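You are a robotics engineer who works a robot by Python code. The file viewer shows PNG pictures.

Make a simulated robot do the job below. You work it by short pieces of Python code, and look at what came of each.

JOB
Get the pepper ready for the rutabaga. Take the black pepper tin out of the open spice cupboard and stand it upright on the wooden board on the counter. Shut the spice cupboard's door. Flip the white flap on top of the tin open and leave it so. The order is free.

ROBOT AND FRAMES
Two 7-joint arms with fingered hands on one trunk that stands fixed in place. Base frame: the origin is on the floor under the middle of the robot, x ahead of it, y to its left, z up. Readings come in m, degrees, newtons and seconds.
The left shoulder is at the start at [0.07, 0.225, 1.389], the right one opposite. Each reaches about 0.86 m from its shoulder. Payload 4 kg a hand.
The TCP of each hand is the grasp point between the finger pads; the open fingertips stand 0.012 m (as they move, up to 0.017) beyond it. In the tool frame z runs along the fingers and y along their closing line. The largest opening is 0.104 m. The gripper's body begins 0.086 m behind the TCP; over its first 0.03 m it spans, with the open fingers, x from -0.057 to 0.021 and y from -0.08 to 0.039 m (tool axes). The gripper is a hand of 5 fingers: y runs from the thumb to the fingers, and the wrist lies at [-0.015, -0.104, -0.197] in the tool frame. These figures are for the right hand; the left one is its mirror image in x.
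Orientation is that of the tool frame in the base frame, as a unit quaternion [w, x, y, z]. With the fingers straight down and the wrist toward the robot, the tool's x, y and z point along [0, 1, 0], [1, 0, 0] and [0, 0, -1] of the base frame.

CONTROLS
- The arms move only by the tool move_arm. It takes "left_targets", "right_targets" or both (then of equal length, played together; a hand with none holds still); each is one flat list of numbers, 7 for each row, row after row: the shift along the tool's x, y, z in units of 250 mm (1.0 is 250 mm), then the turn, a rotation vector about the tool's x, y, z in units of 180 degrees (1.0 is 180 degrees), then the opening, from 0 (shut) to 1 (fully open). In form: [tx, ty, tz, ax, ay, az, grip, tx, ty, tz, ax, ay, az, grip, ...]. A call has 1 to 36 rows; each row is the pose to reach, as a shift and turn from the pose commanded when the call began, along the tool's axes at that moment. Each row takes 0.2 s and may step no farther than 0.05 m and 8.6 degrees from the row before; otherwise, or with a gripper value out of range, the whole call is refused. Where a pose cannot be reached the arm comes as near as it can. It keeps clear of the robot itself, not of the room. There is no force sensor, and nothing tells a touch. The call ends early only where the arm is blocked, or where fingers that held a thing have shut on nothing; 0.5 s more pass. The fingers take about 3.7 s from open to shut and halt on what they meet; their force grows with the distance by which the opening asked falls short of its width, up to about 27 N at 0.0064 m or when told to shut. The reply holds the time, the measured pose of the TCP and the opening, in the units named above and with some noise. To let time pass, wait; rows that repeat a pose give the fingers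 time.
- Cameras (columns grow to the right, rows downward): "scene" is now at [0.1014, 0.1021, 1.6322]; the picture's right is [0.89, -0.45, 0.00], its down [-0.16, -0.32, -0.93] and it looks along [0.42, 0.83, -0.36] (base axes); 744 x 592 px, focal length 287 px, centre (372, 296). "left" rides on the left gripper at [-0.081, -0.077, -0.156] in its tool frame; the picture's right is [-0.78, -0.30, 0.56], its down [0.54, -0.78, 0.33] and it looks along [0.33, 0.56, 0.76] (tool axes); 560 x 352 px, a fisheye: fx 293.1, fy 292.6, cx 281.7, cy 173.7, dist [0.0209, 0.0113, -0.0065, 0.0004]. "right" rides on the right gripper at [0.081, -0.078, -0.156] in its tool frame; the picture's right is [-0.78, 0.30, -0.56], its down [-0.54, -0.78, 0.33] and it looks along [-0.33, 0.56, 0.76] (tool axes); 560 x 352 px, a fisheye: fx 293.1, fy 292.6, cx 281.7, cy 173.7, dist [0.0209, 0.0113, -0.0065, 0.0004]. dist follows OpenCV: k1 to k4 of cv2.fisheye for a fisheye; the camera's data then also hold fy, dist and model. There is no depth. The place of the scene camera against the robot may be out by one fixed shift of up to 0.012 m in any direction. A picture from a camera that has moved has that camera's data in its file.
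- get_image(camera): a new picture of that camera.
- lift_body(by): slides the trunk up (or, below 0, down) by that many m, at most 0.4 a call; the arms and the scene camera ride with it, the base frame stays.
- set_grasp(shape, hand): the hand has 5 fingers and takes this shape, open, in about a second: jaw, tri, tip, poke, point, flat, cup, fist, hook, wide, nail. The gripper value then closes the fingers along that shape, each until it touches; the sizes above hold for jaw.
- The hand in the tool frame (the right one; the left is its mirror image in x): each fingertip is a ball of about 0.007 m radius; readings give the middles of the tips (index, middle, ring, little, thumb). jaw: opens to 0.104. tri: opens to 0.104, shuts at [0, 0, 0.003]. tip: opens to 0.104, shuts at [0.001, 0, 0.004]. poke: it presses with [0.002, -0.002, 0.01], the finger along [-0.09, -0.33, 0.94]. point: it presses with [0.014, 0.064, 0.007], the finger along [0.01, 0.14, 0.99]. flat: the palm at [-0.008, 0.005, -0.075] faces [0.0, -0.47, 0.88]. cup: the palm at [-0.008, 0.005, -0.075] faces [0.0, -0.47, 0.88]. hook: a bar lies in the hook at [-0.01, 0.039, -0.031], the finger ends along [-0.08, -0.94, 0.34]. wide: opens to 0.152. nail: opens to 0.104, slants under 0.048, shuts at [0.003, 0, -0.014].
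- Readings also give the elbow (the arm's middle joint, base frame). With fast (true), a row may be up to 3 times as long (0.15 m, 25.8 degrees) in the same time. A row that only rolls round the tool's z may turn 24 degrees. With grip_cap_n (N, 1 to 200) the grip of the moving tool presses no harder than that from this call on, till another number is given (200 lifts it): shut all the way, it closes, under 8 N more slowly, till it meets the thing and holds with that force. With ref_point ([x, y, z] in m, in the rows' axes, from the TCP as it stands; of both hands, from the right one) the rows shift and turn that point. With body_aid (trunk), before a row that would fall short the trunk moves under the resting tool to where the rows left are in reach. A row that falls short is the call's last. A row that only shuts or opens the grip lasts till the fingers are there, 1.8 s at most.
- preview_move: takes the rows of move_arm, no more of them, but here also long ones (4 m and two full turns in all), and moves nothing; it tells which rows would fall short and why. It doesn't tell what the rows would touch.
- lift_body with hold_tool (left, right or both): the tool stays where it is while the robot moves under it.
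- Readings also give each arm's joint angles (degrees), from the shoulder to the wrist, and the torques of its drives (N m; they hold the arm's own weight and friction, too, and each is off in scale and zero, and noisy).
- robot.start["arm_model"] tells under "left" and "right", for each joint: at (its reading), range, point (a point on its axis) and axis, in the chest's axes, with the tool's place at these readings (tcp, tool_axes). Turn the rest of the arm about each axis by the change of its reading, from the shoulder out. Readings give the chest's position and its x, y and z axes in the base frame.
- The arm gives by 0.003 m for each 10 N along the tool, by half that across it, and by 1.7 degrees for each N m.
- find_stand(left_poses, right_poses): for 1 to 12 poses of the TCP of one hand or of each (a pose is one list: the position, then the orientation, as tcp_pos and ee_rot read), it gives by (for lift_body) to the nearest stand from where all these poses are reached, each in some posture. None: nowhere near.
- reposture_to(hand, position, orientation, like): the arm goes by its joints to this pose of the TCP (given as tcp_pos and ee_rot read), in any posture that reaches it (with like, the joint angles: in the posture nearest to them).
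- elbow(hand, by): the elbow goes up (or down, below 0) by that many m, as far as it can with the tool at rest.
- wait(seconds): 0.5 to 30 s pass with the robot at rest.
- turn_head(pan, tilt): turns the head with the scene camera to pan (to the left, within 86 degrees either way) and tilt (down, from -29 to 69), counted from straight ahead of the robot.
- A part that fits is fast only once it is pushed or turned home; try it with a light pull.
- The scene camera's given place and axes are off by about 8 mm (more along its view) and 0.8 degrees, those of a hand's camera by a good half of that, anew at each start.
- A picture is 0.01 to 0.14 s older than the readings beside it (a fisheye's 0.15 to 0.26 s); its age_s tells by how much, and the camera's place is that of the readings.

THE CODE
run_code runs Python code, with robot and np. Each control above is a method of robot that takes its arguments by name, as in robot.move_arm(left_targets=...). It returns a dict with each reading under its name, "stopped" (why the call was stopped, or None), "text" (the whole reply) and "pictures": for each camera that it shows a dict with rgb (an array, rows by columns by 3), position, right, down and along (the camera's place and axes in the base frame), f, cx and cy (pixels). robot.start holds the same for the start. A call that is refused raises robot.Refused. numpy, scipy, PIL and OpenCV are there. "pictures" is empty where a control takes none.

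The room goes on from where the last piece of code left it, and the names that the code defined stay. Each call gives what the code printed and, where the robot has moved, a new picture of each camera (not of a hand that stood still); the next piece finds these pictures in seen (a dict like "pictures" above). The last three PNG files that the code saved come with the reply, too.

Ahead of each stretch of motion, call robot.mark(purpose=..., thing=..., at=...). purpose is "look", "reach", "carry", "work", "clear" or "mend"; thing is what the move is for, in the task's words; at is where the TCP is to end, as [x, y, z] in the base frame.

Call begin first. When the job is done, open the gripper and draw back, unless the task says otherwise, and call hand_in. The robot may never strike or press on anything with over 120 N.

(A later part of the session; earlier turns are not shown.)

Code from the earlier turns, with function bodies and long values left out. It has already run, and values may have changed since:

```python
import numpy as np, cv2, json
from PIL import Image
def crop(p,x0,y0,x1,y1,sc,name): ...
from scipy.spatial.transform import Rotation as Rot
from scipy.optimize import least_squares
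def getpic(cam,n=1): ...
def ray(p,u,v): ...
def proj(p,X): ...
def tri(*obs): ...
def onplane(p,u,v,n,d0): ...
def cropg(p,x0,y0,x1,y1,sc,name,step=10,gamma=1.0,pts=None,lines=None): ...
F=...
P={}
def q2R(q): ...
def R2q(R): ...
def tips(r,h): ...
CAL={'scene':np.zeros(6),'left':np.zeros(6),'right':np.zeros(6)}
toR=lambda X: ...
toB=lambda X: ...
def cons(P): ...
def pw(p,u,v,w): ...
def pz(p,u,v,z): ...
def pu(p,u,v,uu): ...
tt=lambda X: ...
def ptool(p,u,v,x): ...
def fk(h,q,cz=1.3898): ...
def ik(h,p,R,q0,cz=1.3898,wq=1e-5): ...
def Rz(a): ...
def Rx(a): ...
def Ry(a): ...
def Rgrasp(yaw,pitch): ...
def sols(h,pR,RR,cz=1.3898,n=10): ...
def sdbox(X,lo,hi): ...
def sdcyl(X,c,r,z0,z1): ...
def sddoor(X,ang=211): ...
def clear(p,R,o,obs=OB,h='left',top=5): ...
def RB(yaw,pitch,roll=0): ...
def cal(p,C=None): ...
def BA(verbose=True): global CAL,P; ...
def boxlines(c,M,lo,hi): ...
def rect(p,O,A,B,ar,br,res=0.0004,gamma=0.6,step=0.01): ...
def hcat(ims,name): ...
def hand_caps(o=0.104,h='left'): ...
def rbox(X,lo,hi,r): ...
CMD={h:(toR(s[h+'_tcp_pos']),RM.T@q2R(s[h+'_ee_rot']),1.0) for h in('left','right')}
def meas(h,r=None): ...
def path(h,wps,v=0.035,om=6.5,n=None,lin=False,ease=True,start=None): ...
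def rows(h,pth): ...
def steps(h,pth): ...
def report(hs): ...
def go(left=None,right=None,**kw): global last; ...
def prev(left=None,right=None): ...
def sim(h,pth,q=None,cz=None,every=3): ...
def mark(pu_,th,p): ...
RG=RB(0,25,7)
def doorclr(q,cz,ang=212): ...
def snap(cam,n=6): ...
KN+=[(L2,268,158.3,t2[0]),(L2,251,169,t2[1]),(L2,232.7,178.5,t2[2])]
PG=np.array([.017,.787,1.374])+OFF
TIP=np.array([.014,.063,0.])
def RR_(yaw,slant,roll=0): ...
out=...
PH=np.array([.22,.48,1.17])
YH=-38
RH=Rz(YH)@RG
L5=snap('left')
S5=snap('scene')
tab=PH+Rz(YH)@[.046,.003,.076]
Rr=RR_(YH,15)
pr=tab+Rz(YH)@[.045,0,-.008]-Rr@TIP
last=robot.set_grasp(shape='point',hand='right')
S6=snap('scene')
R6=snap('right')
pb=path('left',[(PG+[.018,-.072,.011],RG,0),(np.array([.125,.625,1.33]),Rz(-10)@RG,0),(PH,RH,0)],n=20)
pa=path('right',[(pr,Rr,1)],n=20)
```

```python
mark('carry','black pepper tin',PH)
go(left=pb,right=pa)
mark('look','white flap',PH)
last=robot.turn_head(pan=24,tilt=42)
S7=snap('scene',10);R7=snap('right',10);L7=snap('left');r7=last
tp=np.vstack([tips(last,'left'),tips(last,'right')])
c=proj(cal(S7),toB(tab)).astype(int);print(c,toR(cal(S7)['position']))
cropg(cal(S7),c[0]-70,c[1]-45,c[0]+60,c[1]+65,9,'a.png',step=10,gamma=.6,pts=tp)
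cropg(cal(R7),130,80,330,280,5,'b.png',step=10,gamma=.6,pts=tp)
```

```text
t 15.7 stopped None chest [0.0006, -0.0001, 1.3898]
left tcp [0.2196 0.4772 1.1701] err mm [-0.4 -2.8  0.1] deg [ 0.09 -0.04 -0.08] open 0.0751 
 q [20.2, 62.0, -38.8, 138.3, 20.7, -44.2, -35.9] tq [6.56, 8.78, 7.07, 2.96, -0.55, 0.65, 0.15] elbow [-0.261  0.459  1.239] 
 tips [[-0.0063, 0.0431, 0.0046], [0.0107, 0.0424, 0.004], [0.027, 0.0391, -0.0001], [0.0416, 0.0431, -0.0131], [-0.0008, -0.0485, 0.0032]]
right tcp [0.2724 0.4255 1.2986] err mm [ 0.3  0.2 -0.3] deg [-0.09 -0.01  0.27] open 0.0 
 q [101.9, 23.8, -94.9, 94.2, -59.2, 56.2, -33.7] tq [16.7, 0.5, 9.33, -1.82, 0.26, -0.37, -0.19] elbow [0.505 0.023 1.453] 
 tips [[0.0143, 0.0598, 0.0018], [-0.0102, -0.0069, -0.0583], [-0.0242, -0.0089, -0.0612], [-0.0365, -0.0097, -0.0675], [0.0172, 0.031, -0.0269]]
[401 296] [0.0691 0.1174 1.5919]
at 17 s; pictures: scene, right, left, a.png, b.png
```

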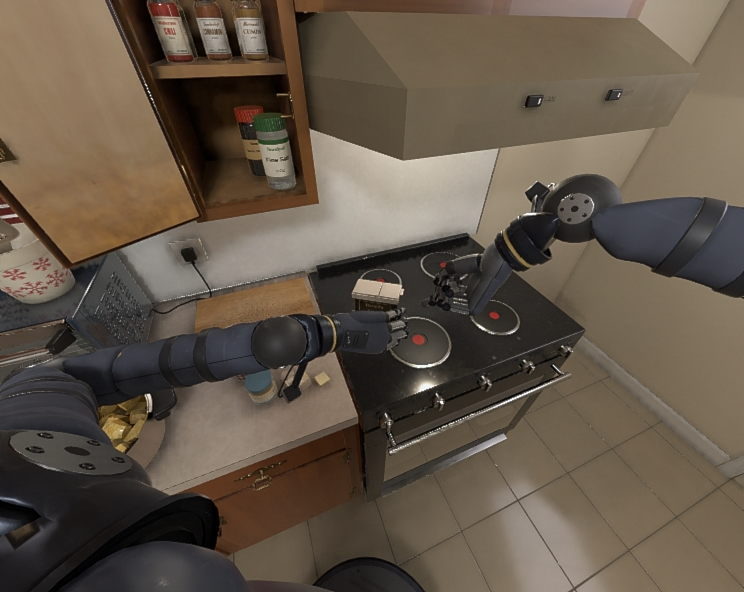

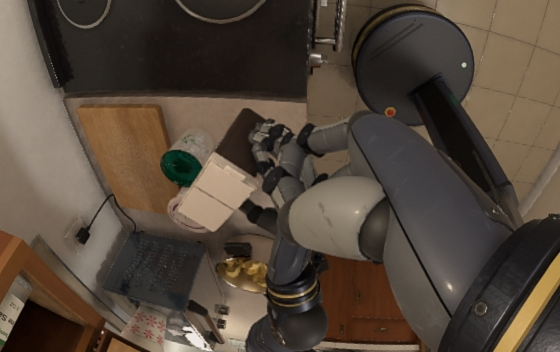

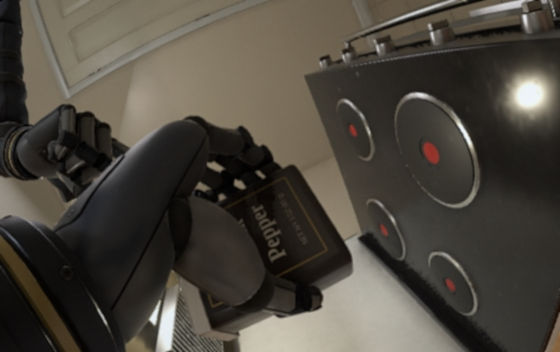

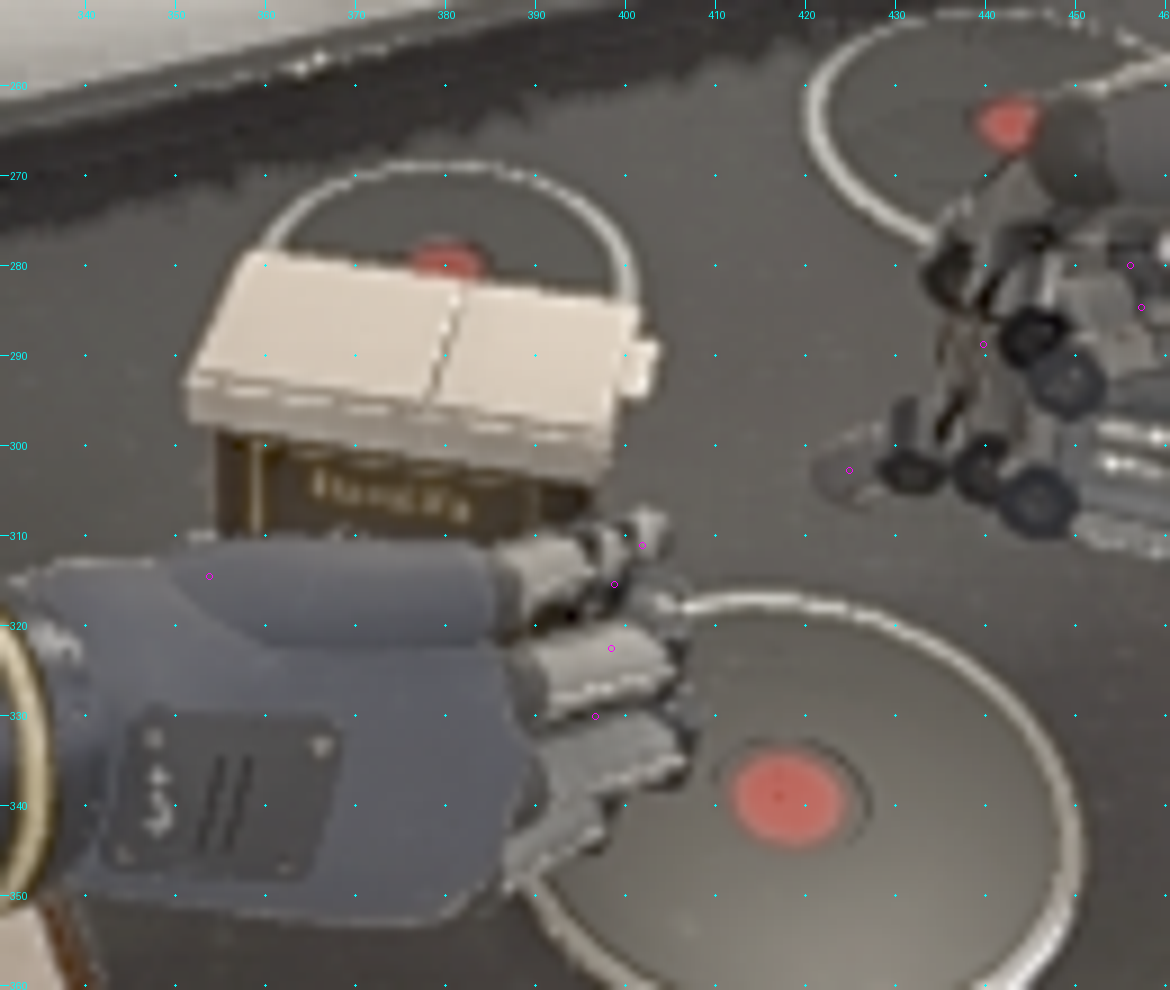

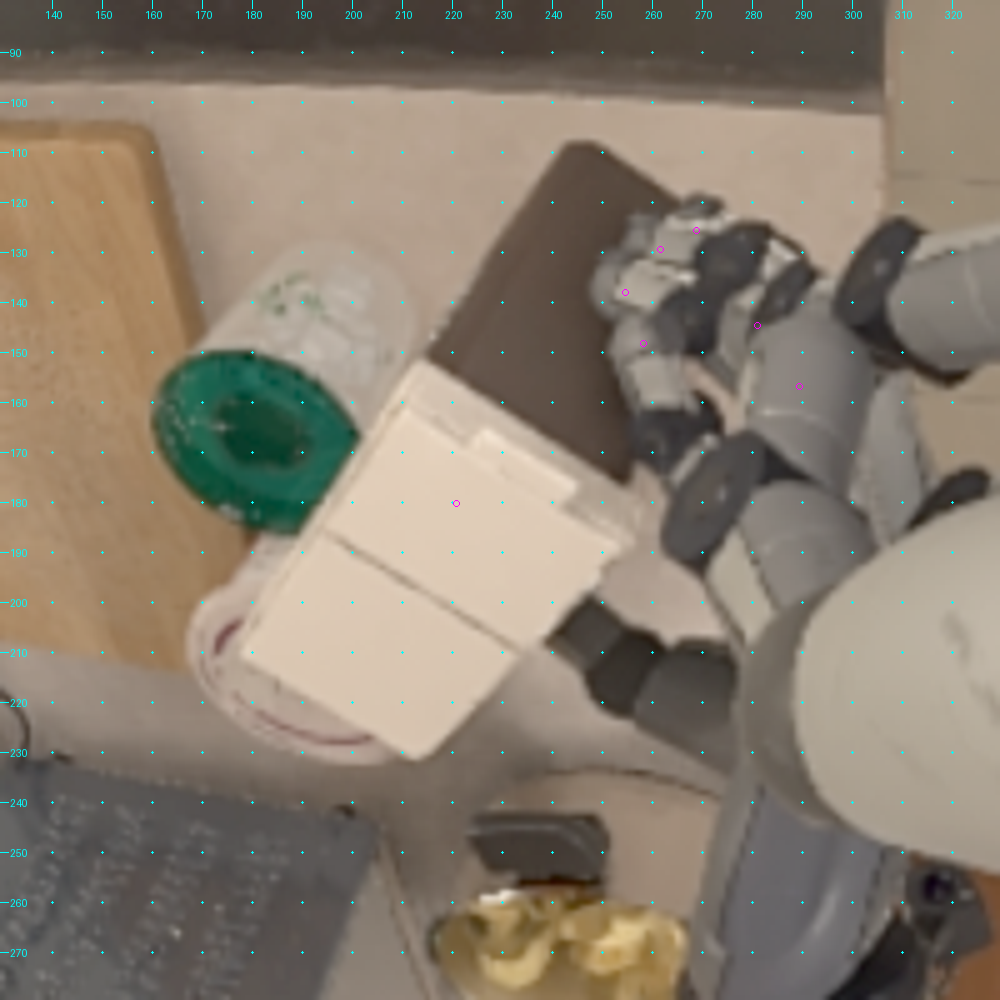

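```python
T7={'t_fl':((358,278.3),(178.5,210)),'t_nl':((352,291.5),(213,232)),'t_fr':((401.3,283.8),(210.5,159.5)),'t_nr':((398.3,298),(253.3,189.5)),
'h_f':((382,281.3),(194.5,186)),'h_n':((378.3,295),(233.5,210)),'tab_f':((404,288.3),(224.7,167)),'tab_n':((402.6,293.7),(244,180)),'b_nr':((398,304),(257,178))}
for k,(a,b) in T7.items():F[k]=[(S7,*a),(R7,*b)]
F['t_nl'].append((L7,191.5,333.5))
F['b_nl']=[(S7,351.5,297.3),(L7,211.5,330)]
F['burn2'].append((S7,418,339));F['burn4'].append((S7,443,264.3));F['burn1'].append((S7,380,280))
F['green'].append((R7,182,168));F['board_fr'].append((R7,158.5,106.5))
t7=tips(r7,'right');KN.append((S7,424.7,302.5,t7[0]))
BA(False)
print({c:((CAL[c][:3]*1000).round(1),np.degrees(CAL[c][3:]).round(2)) for c in CAL})
pl7,Rl7=meas('left',r7);RT=Rz(YH)
for k in list(T7)+['b_nl']:print(k,((toR(P[k])-pl7)@RT*1000).round(1),[round(float(np.linalg.norm(proj(cal(p),P[k])-[u,v])),1) for p,u,v in F[k]])
for k in('board_fr','board_br','board_fl','green','yog','burn2','lab_br'):print(k,toR(P[k]),[round(float(np.linalg.norm(proj(cal(p),P[k])-[u,v])),1) for p,u,v in F[k]])
print('left tips',((toR(tips(r7,'left'))-pl7)@RT*1000).round(1));print('right tips',((toR(t7)-pl7)@RT*1000).round(1))
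cropg(cal(R7),170,140,270,240,10,'a.png',step=5,gamma=1.6,pts=[P[k] for k in T7])
```

```text
{'scene': (array([ 3.3,  3.4, -7.3]), array([-0.18,  0.28,  0.35])), 'left': (array([-0.4,  0.8,  0.5]), array([-0.21,  0.48, -0.5 ])), 'right': (array([6. , 2.6, 6.1]), array([-0.08, -0.27,  0.2 ])), 'shift': (array([-4.6, -1.2, -2.3]), array([-0., -0., -0.]))}
t_fl [-46.5  32.2  72.9] [0.7, 0.3]
t_nl [-44.   -9.3  75.6] [0.3, 0.5, 0.3]
t_fr [38.1 39.  73. ] [1.0, 0.3]
t_nr [40.5 -3.2 77.1] [0.2, 0.1]
h_f [ 0.9 35.3 74.1] [0.7, 0.2]
h_n [ 4.5 -5.6 76.7] [0.0, 0.0]
tab_f [44.1 27.  76.8] [0.7, 0.2]
tab_n [45.4  8.8 78.6] [0.4, 0.2]
b_nr [40.7 -3.5 63. ] [0.4, 0.2]
b_nl [-46.4 -10.2  62.3] [0.3, 0.1]
board_fr [0.1318 0.7387 0.9307] [1.0, 0.9, 0.5, 2.4]
board_br [0.1312 0.9872 0.9311] [0.4, 0.2, 0.7, 0.3]
board_fl [-0.2206  0.7392  0.9315] [1.3, 0.9]
green [0.0426 0.6618 1.0118] [0.3, 0.1, 0.3, 0.1]
yog [-0.0844  0.6609  1.0365] [0.2, 0.2]
burn2 [0.3969 0.5801 0.9205] [0.6, 0.2, 0.6, 0.4]
lab_br [0.0452 0.7734 1.3568] [0.2, 0.2, 0.2, 0.2]
left tips [[ 41.8   1.5 -12.9]
 [ 43.1   8.1   2.8]
 [ 41.8  11.2  19.6]
 [ 47.8   6.8  37.3]
 [-48.4   2.6   3.9]]
right tips [[ 87.5   6.   70.4]
 [128.3 -18.3 150.4]
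 [130.6 -32.3 153.1]
 [136.6 -44.5 155.5]
 [107.7   9.  105.6]]
at 17 s; pictures: a.png
```

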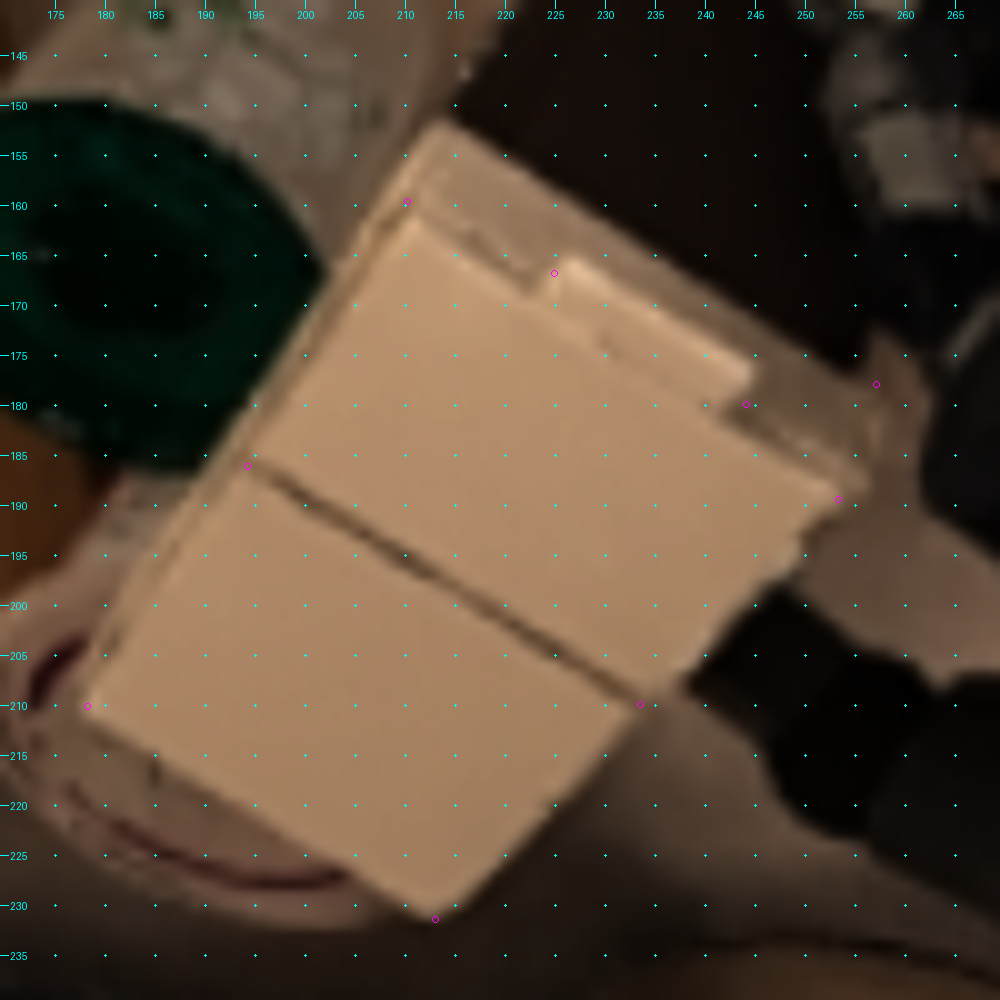

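```python
TM={'t_fl':(-.0425,.021,.104),'t_nl':(-.0425,-.021,.104),'t_fr':(.0425,.021,.104),'t_nr':(.0425,-.021,.104),'h_f':(.0057,.0205,.104),'h_n':(.0057,-.0205,.104),'b_nr':(.0435,-.0215,.0895),'b_nl':(-.0435,-.0215,.0895)}
obs=[(cal(p),u,v,np.array(TM[k])) for k in TM for p,u,v in F[k]]
obs+=[(cal(L7),284.3,175,np.array([.0298,-.019,.010])),(cal(L7),326.3,247.8,np.array([-.0298,-.019,.010])),(cal(L7),212,304.8,np.array([-.0298,-.019,.0843])),(cal(R7),213,151,np.array([.0435,.0215,.0895]))]
def fit_tin(obs,p0,R0_):
    def f(x):
        R=Rot.from_rotvec(x[3:]).as_matrix()@R0_
        return np.concatenate([proj(p,toB(p0+x[:3]+R@m))-[u,v] for p,u,v,m in obs])
    r=least_squares(f,np.zeros(6),loss='soft_l1',x_scale=.01);print('res',np.abs(r.fun).round(1))
    return p0+r.x[:3],Rot.from_rotvec(r.x[3:]).as_matrix()@R0_
pt,Rt=fit_tin(obs,pl7+[0,0,-.027],RT)
print((pt-pl7)@RT,np.degrees(Rot.from_matrix(RT.T@Rt).as_rotvec()))
for k in('tab_f','tab_n','h_f','h_n'):print(k,(toR(P[k])-pt)@Rt)
TIP=np.array(last['right_fingertips'][0])
HNG=pt+Rt@[.0057,0,.1025]
pm,Rm=meas('right');ERR=(pm+Rm@TIP)-(CMD['right'][0]+CMD['right'][1]@TIP);print(ERR)
def fp(a,z,b=0.): return (HNG+Rt@[a,b,z]-Rr@TIP-ERR,Rr,1)
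print((pm+Rm@TIP-HNG)@Rt)
pa=[fp(.079,-.0075,-.011),fp(.068,-.0105,-.005),fp(.057,-.0125,-.001),fp(.049,-.013),fp(.0458,-.013)]
mark('reach','white flap',pa[-1][0])
go(right=pa)
def flapview(extra=None):
    global SS,RRp
    SS=snap('scene',8);RRp=snap('right',8)
    tp=tips(last,'right')[:1]
    cropg(cal(SS),345,250,445,330,11,'a.png',step=10,gamma=.7,pts=tp,lines=extra)
    cropg(cal(RRp),200,70,340,230,6,'b.png',step=10,gamma=.9,pts=tp,lines=extra)
    print('tip rel hinge',(toR(tp[0])-HNG)@Rt)
flapview()
```

```text
res [0.4 0.3 0.9 0.8 0.2 0.1 0.3 0.2 0.7 1.6 0.1 0.7 0.8 1.7 0.4 0.  0.2 0.3 0.  0.7 0.4 0.1 0.6 0.1 0.8 0.  0.1 0.5 1.7 0.5 0.  0.4 0.1 1.9 0.4 0.4 0.3
 0.  1.7 0.5 3.3 1.3]
[-0.0028  0.0075 -0.0289] [-3.9458 -0.4337  4.2145]
tab_f [0.0487 0.0087 0.1063]
tab_n [ 0.0487 -0.0097  0.1069]
h_f [0.0062 0.0203 0.1046]
h_n [ 0.0068 -0.0209  0.1044]
[0.0003 0.0002 0.    ]
[ 0.0847 -0.015  -0.0045]
t 18.5 stopped None chest [0.0006, 0.0, 1.3898]
right tcp [0.2476 0.4591 1.2895] err mm [-0.2  0.2  0.4] deg [-0.21 -0.12  0.43] open 0.0 
 q [100.7, 16.8, -95.1, 88.4, -60.3, 55.1, -32.8] tq [17.93, 0.9, 9.18, -1.27, 0.14, -0.58, -0.12] elbow [0.486 0.06  1.449] 
 tips [[0.0143, 0.0598, 0.0018], [-0.0102, -0.0069, -0.0583], [-0.0242, -0.0089, -0.0612], [-0.0365, -0.0097, -0.0675], [0.0172, 0.031, -0.0269]]
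tip rel hinge [ 0.0455 -0.0003 -0.0127]
at 18 s; pictures: scene, right, a.png, b.png
```

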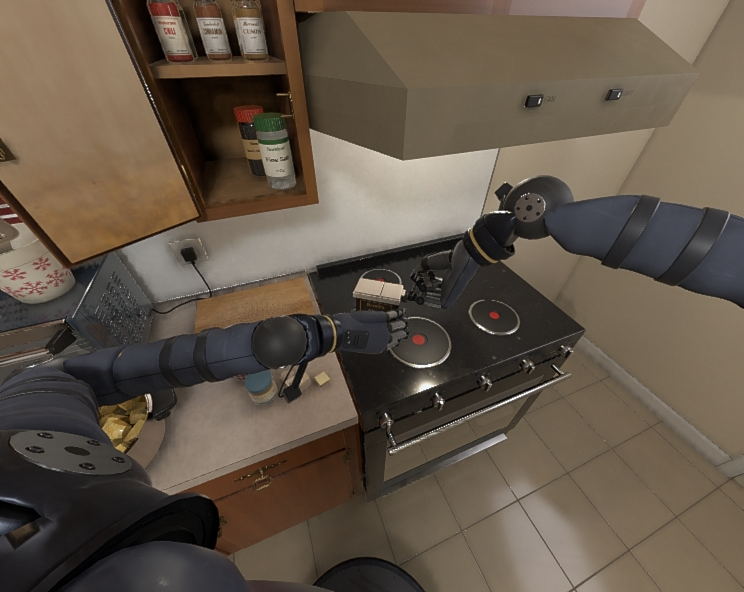

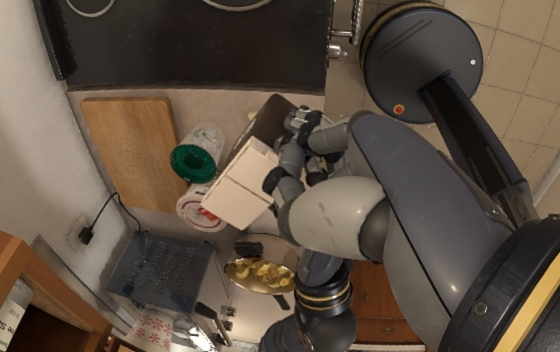

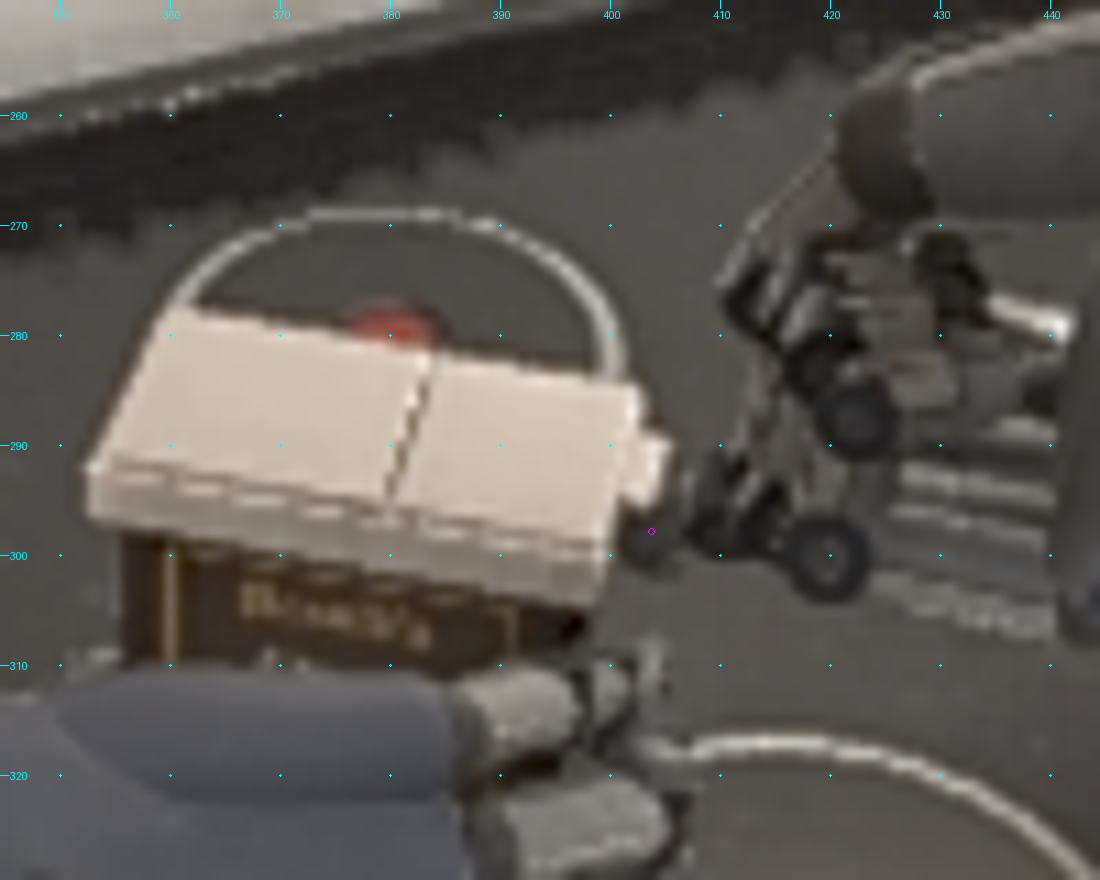

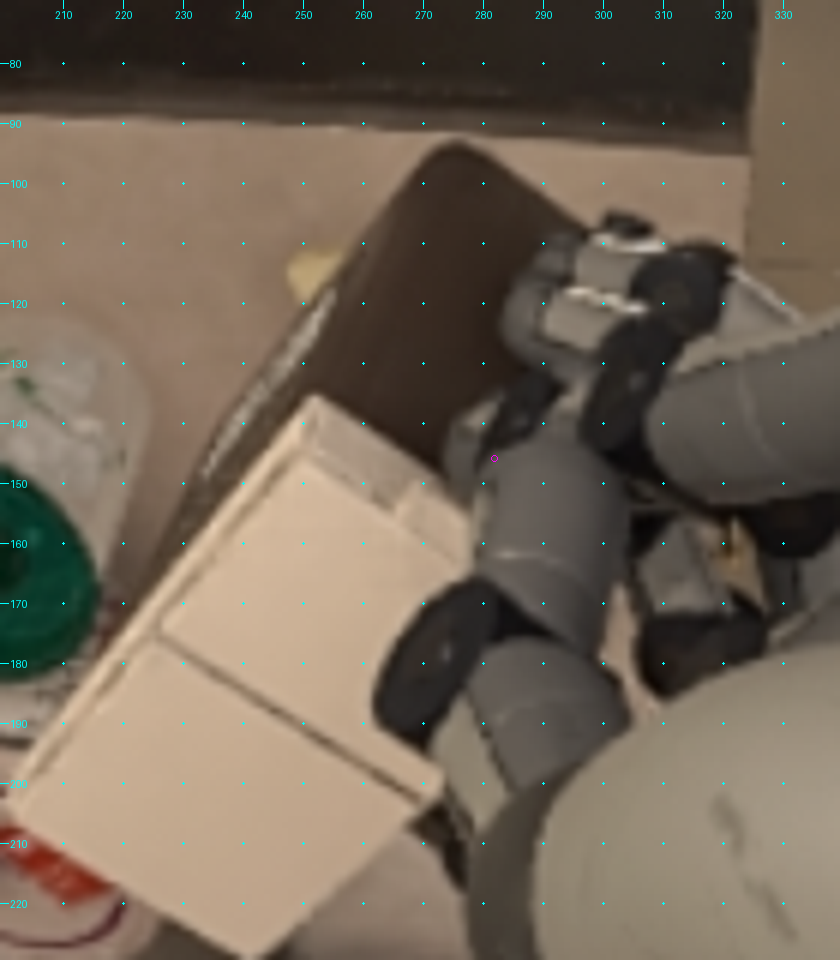

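```python
report(['left'])
L8=snap('left',8)
ims=[]
for p in(L5,L7,L8):
    cropg(cal(p),170,150,360,352,2.6,'t.png',step=20,gamma=.5);ims.append(Image.open('t.png').copy())
hcat(ims,'a.png')
print(S7['position'],SS['position'],S7['along'],SS['along'])
def proj_tin(p,pt,Rt): return {k:proj(cal(p),toB(pt+Rt@np.array(m))).round(1) for k,m in TM.items()}
print(proj_tin(SS,pt,Rt));print(proj_tin(RRp,pt,Rt))
```

```text
t 18.5 stopped None chest [0.0006, 0.0, 1.3898]
left tcp [0.2198 0.4774 1.1703] err mm [-0.2 -2.6  0.3] deg [ 0.09 -0.04 -0.08] open 0.0742 
 q [20.3, 62.0, -38.8, 138.3, 20.7, -44.2, -35.9] tq [6.0, 8.78, 6.92, 2.95, -0.64, 0.68, 0.15] elbow [-0.26   0.46   1.237] 
 tips [[-0.0063, 0.0431, 0.0046], [0.0107, 0.0424, 0.004], [0.0267, 0.0401, -0.0001], [0.0427, 0.0444, -0.0124], [0.0022, -0.0487, 0.0027]]
[0.1419 0.0411 1.5926] [0.142  0.0412 1.5926] [ 0.6784  0.3025 -0.6695] [ 0.6783  0.3024 -0.6697]
{'t_fl': array([357.7, 278.6]), 't_nl': array([351.9, 291.4]), 't_fr': array([401.2, 284.4]), 't_nr': array([398., 298.]), 'h_f': array([382., 282.]), 'h_n': array([377.8, 294.9]), 'b_nr': array([398. , 304.5]), 'b_nl': array([351.5, 297.7])}
{'t_fl': array([201.3, 206.4]), 't_nl': array([240.4, 230.1]), 't_fr': array([246.2, 147.8]), 't_nr': array([294.4, 180.1]), 'h_f': array([224.2, 177.2]), 'h_n': array([267.2, 204.5]), 'b_nr': array([298.9, 167.4]), 'b_nl': array([244.8, 219.3])}
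at 18 s; pictures: t.png, a.png
```

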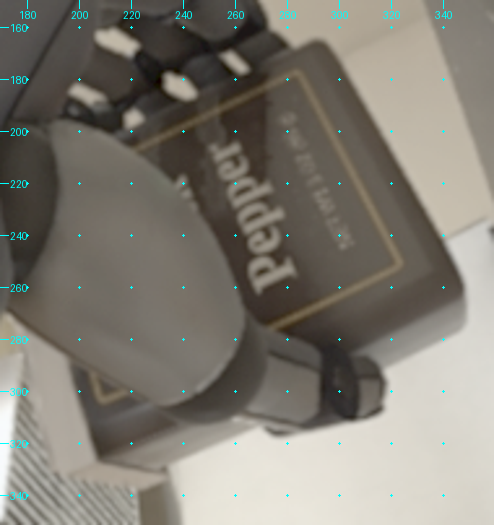

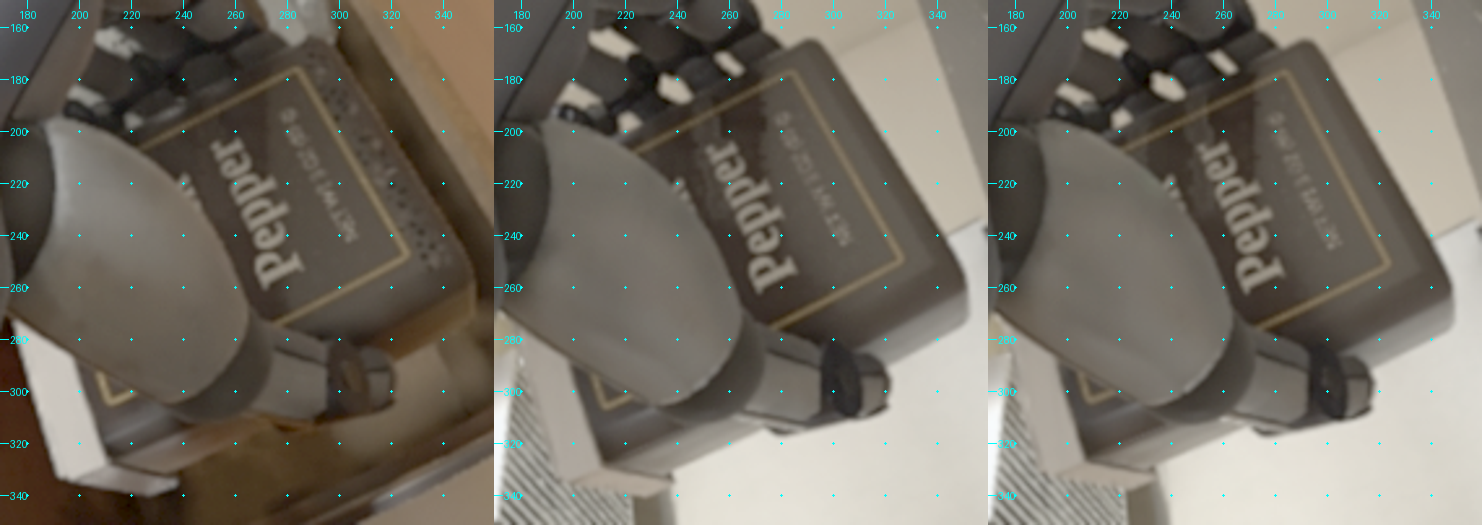

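```python
TM.update(b_fr=(.0435,.0215,.0895),lab_br=(.0298,-.019,.010),lab_bl=(-.0298,-.019,.010),lab_tl=(-.0298,-.019,.0843))
def ob(p,**k): return [(cal(p),*uv,np.array(TM[n])) for n,uv in k.items()]
obs=ob(SS,t_fl=(359.7,277.3),t_nl=(352.7,291),t_fr=(403,284.3),t_nr=(399.7,298.7),h_f=(383.7,281),h_n=(379.7,295.2),b_nr=(399,305),b_nl=(352.5,296.7))+ob(RRp,t_fl=(201.5,203),t_fr=(249,145.5),h_f=(225.5,175),h_n=(272,204),b_fr=(252,135))+ob(L8,lab_br=(284.7,176),lab_bl=(324,251),lab_tl=(208,304))
pt,Rt=fit_tin(obs,pt,Rt);print((pt-pl7)@RT,np.degrees(Rot.from_matrix(RT.T@Rt).as_rotvec()))
HNG=pt+Rt@[.0057,0,.1025]
pm,Rm=meas('right');ERR=(pm+Rm@TIP)-(CMD['right'][0]+CMD['right'][1]@TIP)
cur=(pm+Rm@TIP-HNG)@Rt;print('tip',cur)
assert .042<cur[0]<.047
pa=[fp(.0447,-.008),fp(.0448,-.005),fp(.0448,-.002),fp(.0445,.001),fp(.0432,.0045),fp(.0405,.009),fp(.0365,.014)]
mark('work','white flap',fp(0,.031)[0])
go(right=pa);report(['left'])
flapview()
```

```text
res [0.6 0.4 0.6 0.4 0.3 0.6 0.3 0.2 0.2 0.9 0.5 0.3 0.1 0.  0.2 0.1 0.1 4.1 0.1 0.1 0.2 1.2 2.9 0.2 2.3 1.5 0.3 0.3 0.6 0.1 1.7 0.8]
[-0.0037  0.0076 -0.0277] [-3.8154  1.5931  3.9118]
tip [ 0.0431  0.0001 -0.0121]
t 20.4 stopped None chest [0.0005, 0.0001, 1.3897]
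right tcp [0.2428 0.4624 1.3158] err mm [-1.  -1.   0.4] deg [-0.14 -0.18  0.36] open 0.0959 
 q [102.8, 15.9, -93.5, 87.1, -58.9, 57.4, -31.9] tq [17.07, 0.85, 9.75, -1.88, 0.34, -0.53, -0.23] elbow [0.482 0.064 1.46 ] 
 tips [[0.0134, 0.0655, -0.0043], [-0.0102, -0.0069, -0.0583], [-0.0242, -0.0089, -0.0612], [-0.0365, -0.0097, -0.0675], [0.0172, 0.031, -0.0269]]
t 20.4 stopped None chest [0.0005, 0.0001, 1.3897]
left tcp [0.2195 0.4774 1.1702] err mm [-0.5 -2.6  0.2] deg [-0.02 -0.16 -0.04] open 0.0743 
 q [20.2, 62.0, -38.8, 138.3, 20.7, -44.1, -35.8] tq [6.58, 7.49, 6.34, 3.13, -0.49, 0.62, 0.08] elbow [-0.263  0.461  1.24 ] 
 tips [[-0.0053, 0.044, 0.0044], [0.0107, 0.0424, 0.004], [0.0267, 0.0401, -0.0001], [0.0427, 0.0435, -0.0136], [0.0004, -0.049, 0.0027]]
tip rel hinge [ 0.044  -0.0025  0.0103]
at 20 s; pictures: scene, right, a.png, b.png
```

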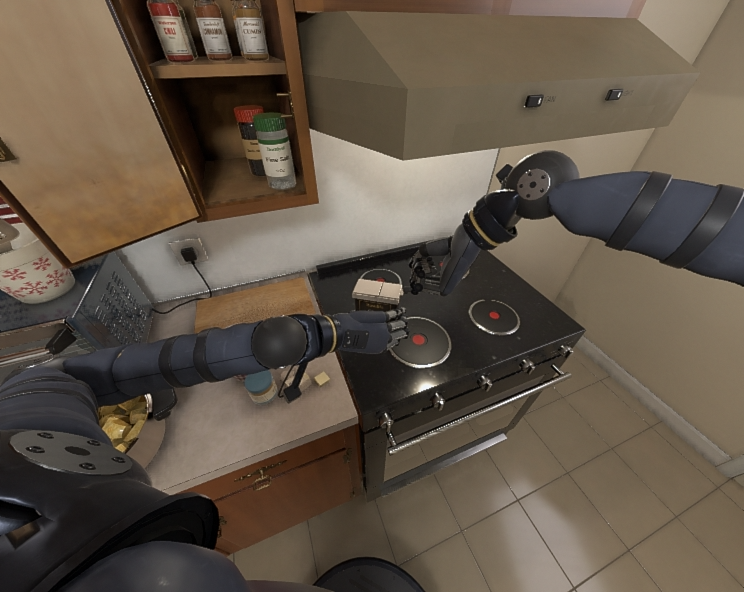

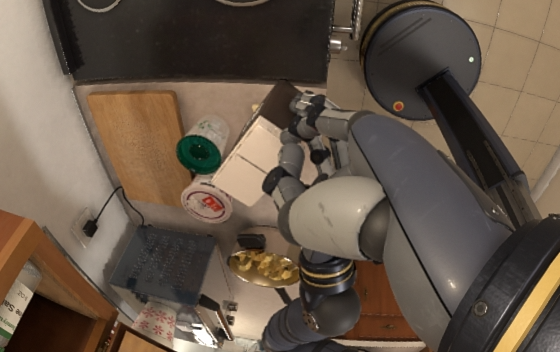

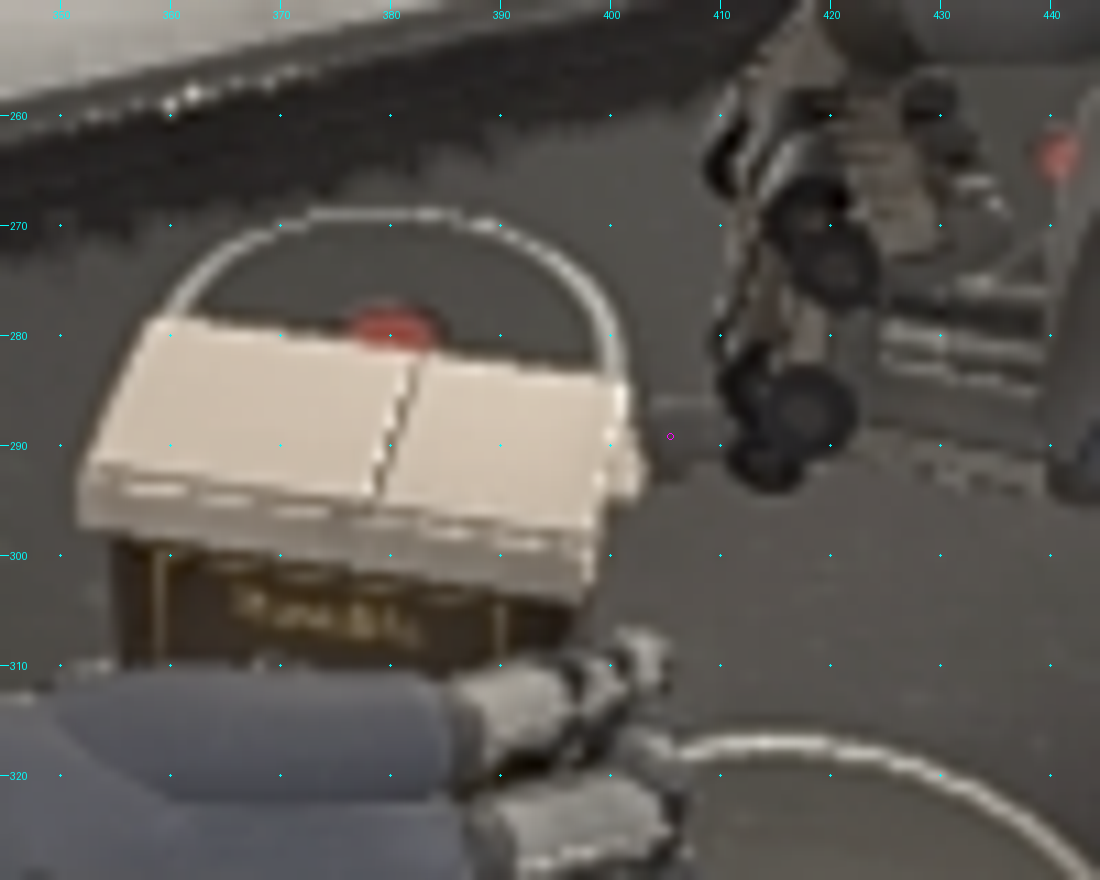

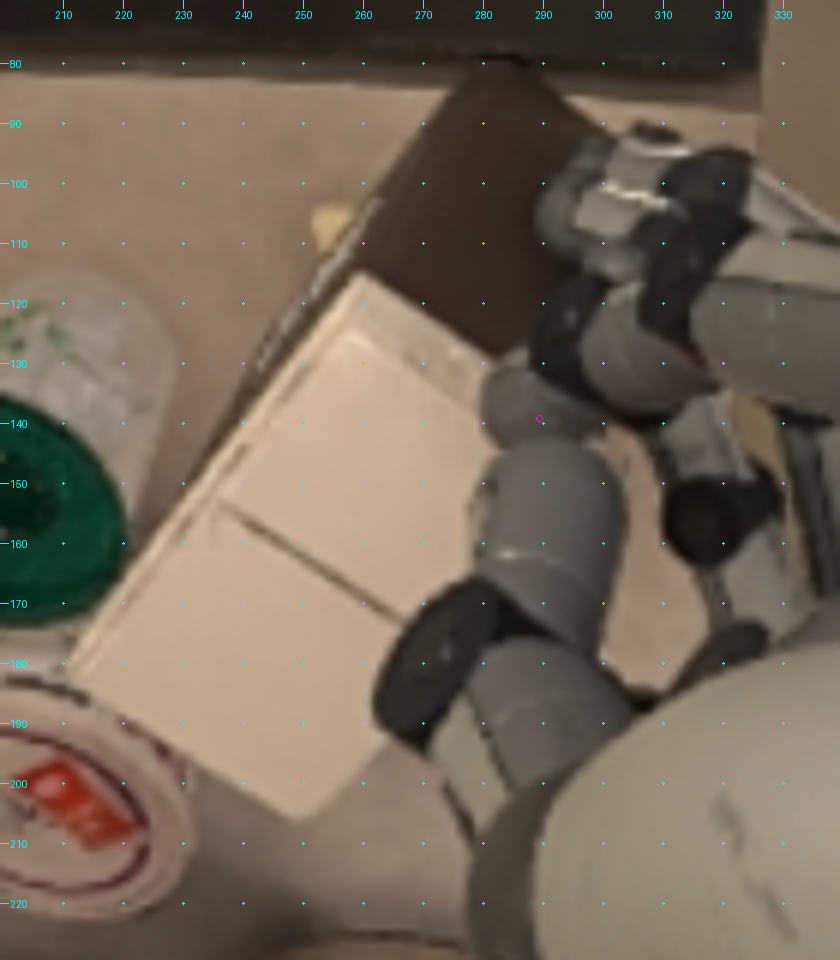

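```python
def fp(a,z,b=0.,sl=-25):
    R=RR_(YH,sl);return (HNG+Rt@[a,b,z]-R@TIP-ERR,R,1)
pa=[fp(.044,.016,sl=13),fp(.054,.015,sl=7),fp(.059,.009,sl=0),fp(.060,.002,sl=-7),fp(.059,-.005,sl=-14),fp(.056,-.010,sl=-21),fp(.052,-.012,sl=-25)]
print(steps('right',pa));sim('right',pa)
mark('mend','white flap',pa[-1][0])
go(right=pa);report(['left'])
flapview();L9=snap('left',8)
cropg(cal(L9),170,150,360,352,5,'c.png',step=10,gamma=.5)
```

```text
(7, np.float64(0.0162), np.float64(7.0))
0 [102.  18. -93.  88. -59.  56. -33.] e0.000 elb [0.49 0.05 1.45] wr [0.375 0.342 1.464]
3 [ 85.  29. -85.  94. -53.  45. -49.] e0.000 elb [ 0.52 -0.    1.37] wr [0.436 0.296 1.383]
6 [ 66.  31. -73.  93. -44.  42. -68.] e0.000 elb [ 0.51 -0.03  1.28] wr [0.453 0.28  1.296]
t 22.3 stopped None chest [0.0009, 0.0007, 1.3871]
right tcp [0.2863 0.4297 1.2841] err mm [-0.8  0.9 -0.1] deg [ 0.19 -0.11  0.34] open 0.0959 
 q [67.2, 30.7, -74.3, 92.9, -42.8, 41.6, -69.5] tq [16.89, -0.01, 9.71, 2.19, 0.74, -0.4, -0.2] elbow [ 0.508 -0.022  1.28 ] 
 tips [[0.0148, 0.0623, 0.0], [-0.0102, -0.0069, -0.0583], [-0.0242, -0.0089, -0.0612], [-0.0365, -0.0097, -0.0675], [0.0172, 0.031, -0.0269]]
t 22.3 stopped None chest [0.0009, 0.0007, 1.3871]
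left tcp [0.2196 0.4777 1.1701] err mm [-0.4 -2.3  0.1] deg [-0.03  0.06 -0.07] open 0.0743 
 q [20.6, 62.1, -38.8, 138.5, 21.1, -44.5, -36.0] tq [5.94, 7.85, 6.91, 2.9, -0.72, 0.67, 0.15] elbow [-0.259  0.464  1.238] 
 tips [[-0.0053, 0.044, 0.0044], [0.0107, 0.0424, 0.004], [0.0267, 0.0401, -0.0001], [0.0427, 0.0435, -0.0136], [0.0004, -0.049, 0.0027]]
tip rel hinge [ 0.0517  0.001  -0.0154]
at 22 s; pictures: scene, right, a.png, b.png, c.png
```

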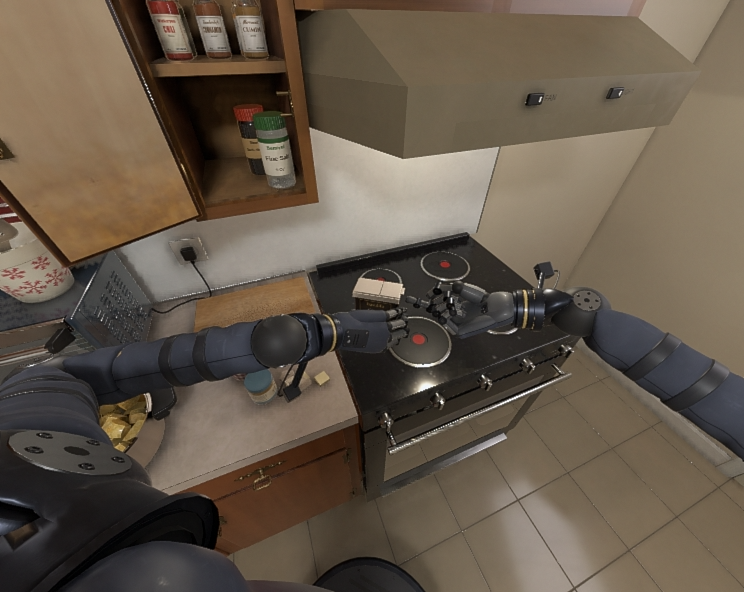

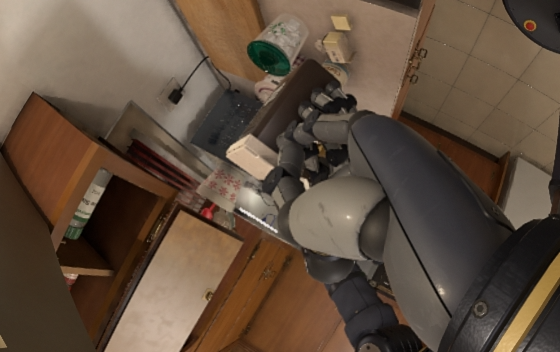

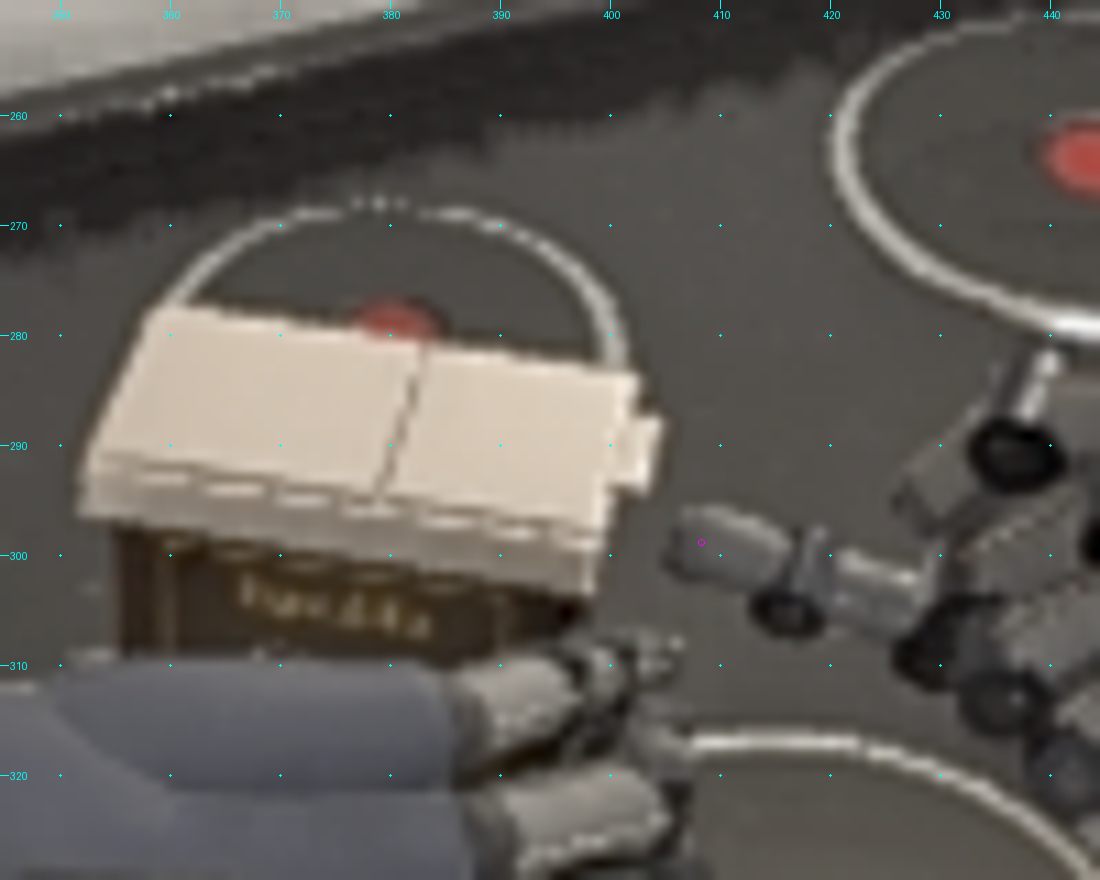

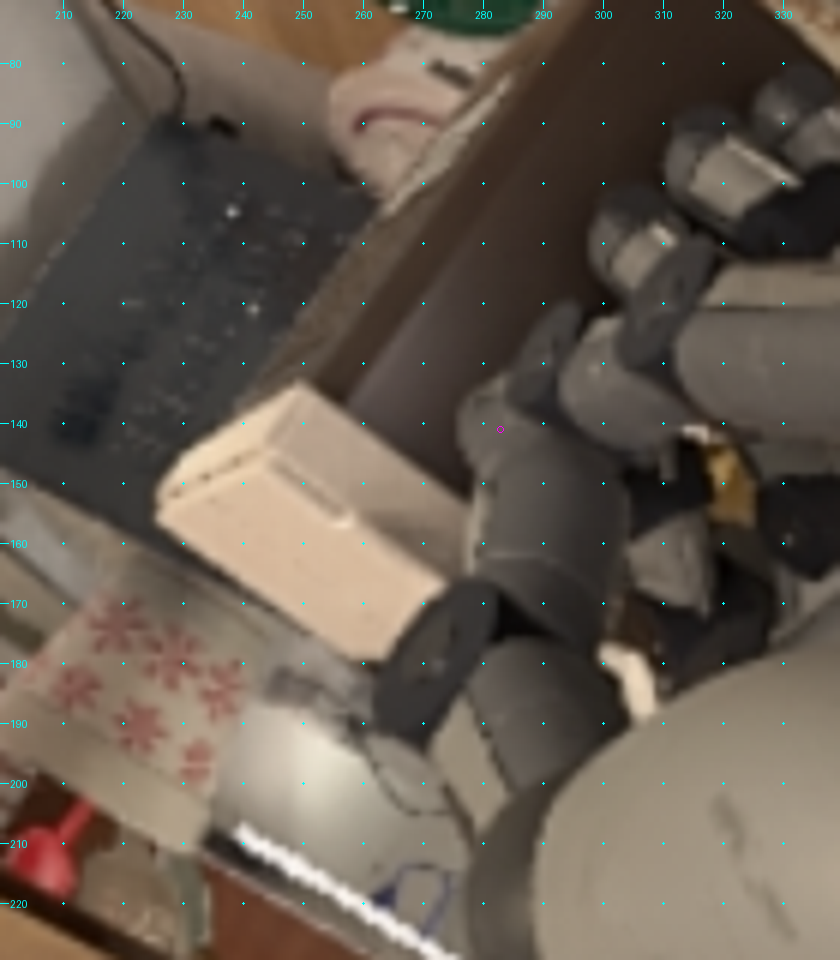

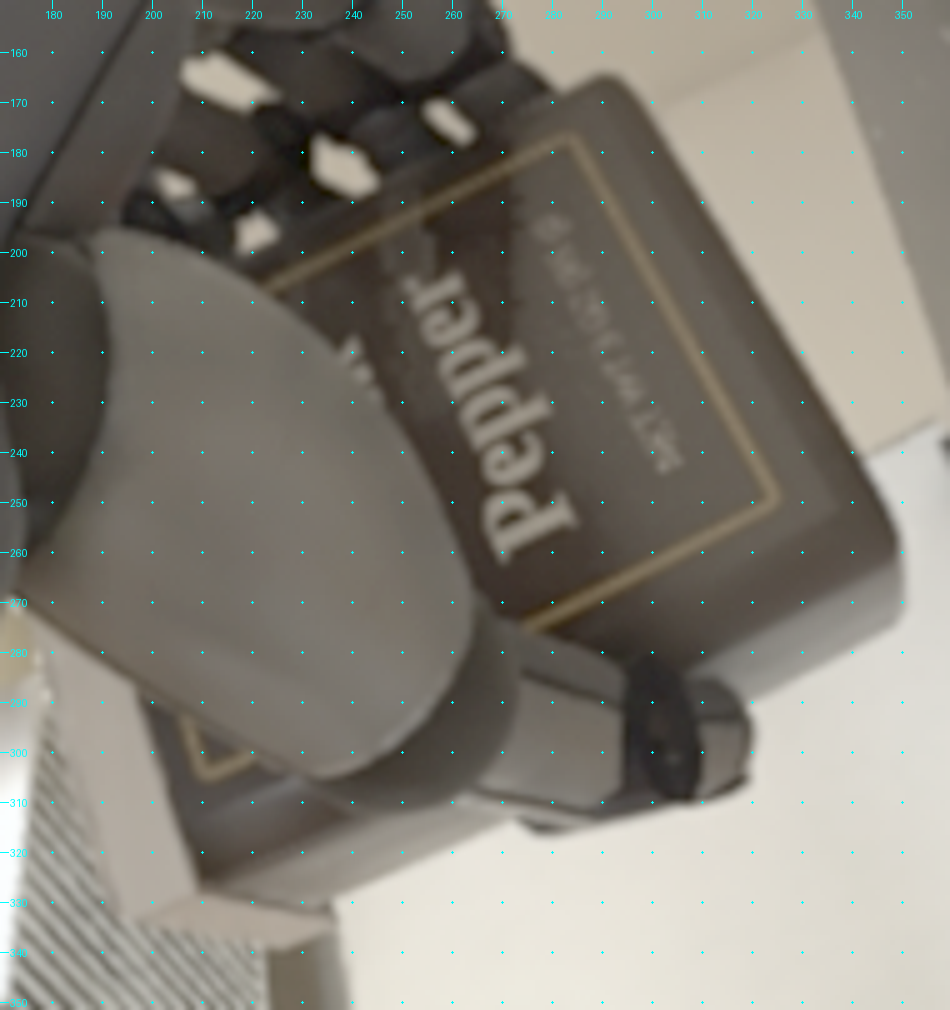

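```python
TIP=np.array(last['right_fingertips'][0])
pm,Rm=meas('right');ERR=(pm+Rm@TIP)-(CMD['right'][0]+CMD['right'][1]@TIP)
pa=[fp(.047,-.0135),fp(.043,-.011),fp(.0415,-.009),fp(.041,-.0065),fp(.0408,-.004),fp(.0406,-.0015),fp(.0404,.001),fp(.040,.003)]
mark('work','white flap',fp(0,.031)[0])
go(right=pa);report(['left'])
flapview()
```

```text
t 24.4 stopped None chest [0.0008, 0.0002, 1.3871]
right tcp [0.2801 0.433  1.3025] err mm [ 2.1 -2.2 -0.4] deg [ 0.08 -0.23  0.34] open 0.0959 
 q [69.7, 30.0, -74.8, 93.9, -43.5, 40.4, -66.2] tq [16.62, -0.55, 9.75, 1.59, 0.72, -0.31, -0.22] elbow [ 0.51  -0.018  1.29 ] 
 tips [[0.0139, 0.0611, 0.0014], [-0.0102, -0.0069, -0.0583], [-0.0242, -0.0089, -0.0612], [-0.0365, -0.0097, -0.0675], [0.0172, 0.031, -0.0269]]
t 24.4 stopped None chest [0.0008, 0.0002, 1.3871]
left tcp [0.2196 0.4772 1.17  ] err mm [-0.4 -2.8  0. ] deg [-0.02 -0.16 -0.04] open 0.0749 
 q [20.4, 62.1, -38.7, 138.5, 21.0, -44.3, -35.8] tq [6.63, 7.6, 6.53, 2.71, -0.53, 0.56, 0.11] elbow [-0.26   0.463  1.24 ] 
 tips [[-0.0053, 0.044, 0.0044], [0.0107, 0.0424, 0.004], [0.0267, 0.0401, -0.0001], [0.0427, 0.0435, -0.0136], [0.0004, -0.049, 0.0027]]
tip rel hinge [ 0.0434 -0.0019  0.0043]
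at 25 s; pictures: scene, right, a.png, b.png
```

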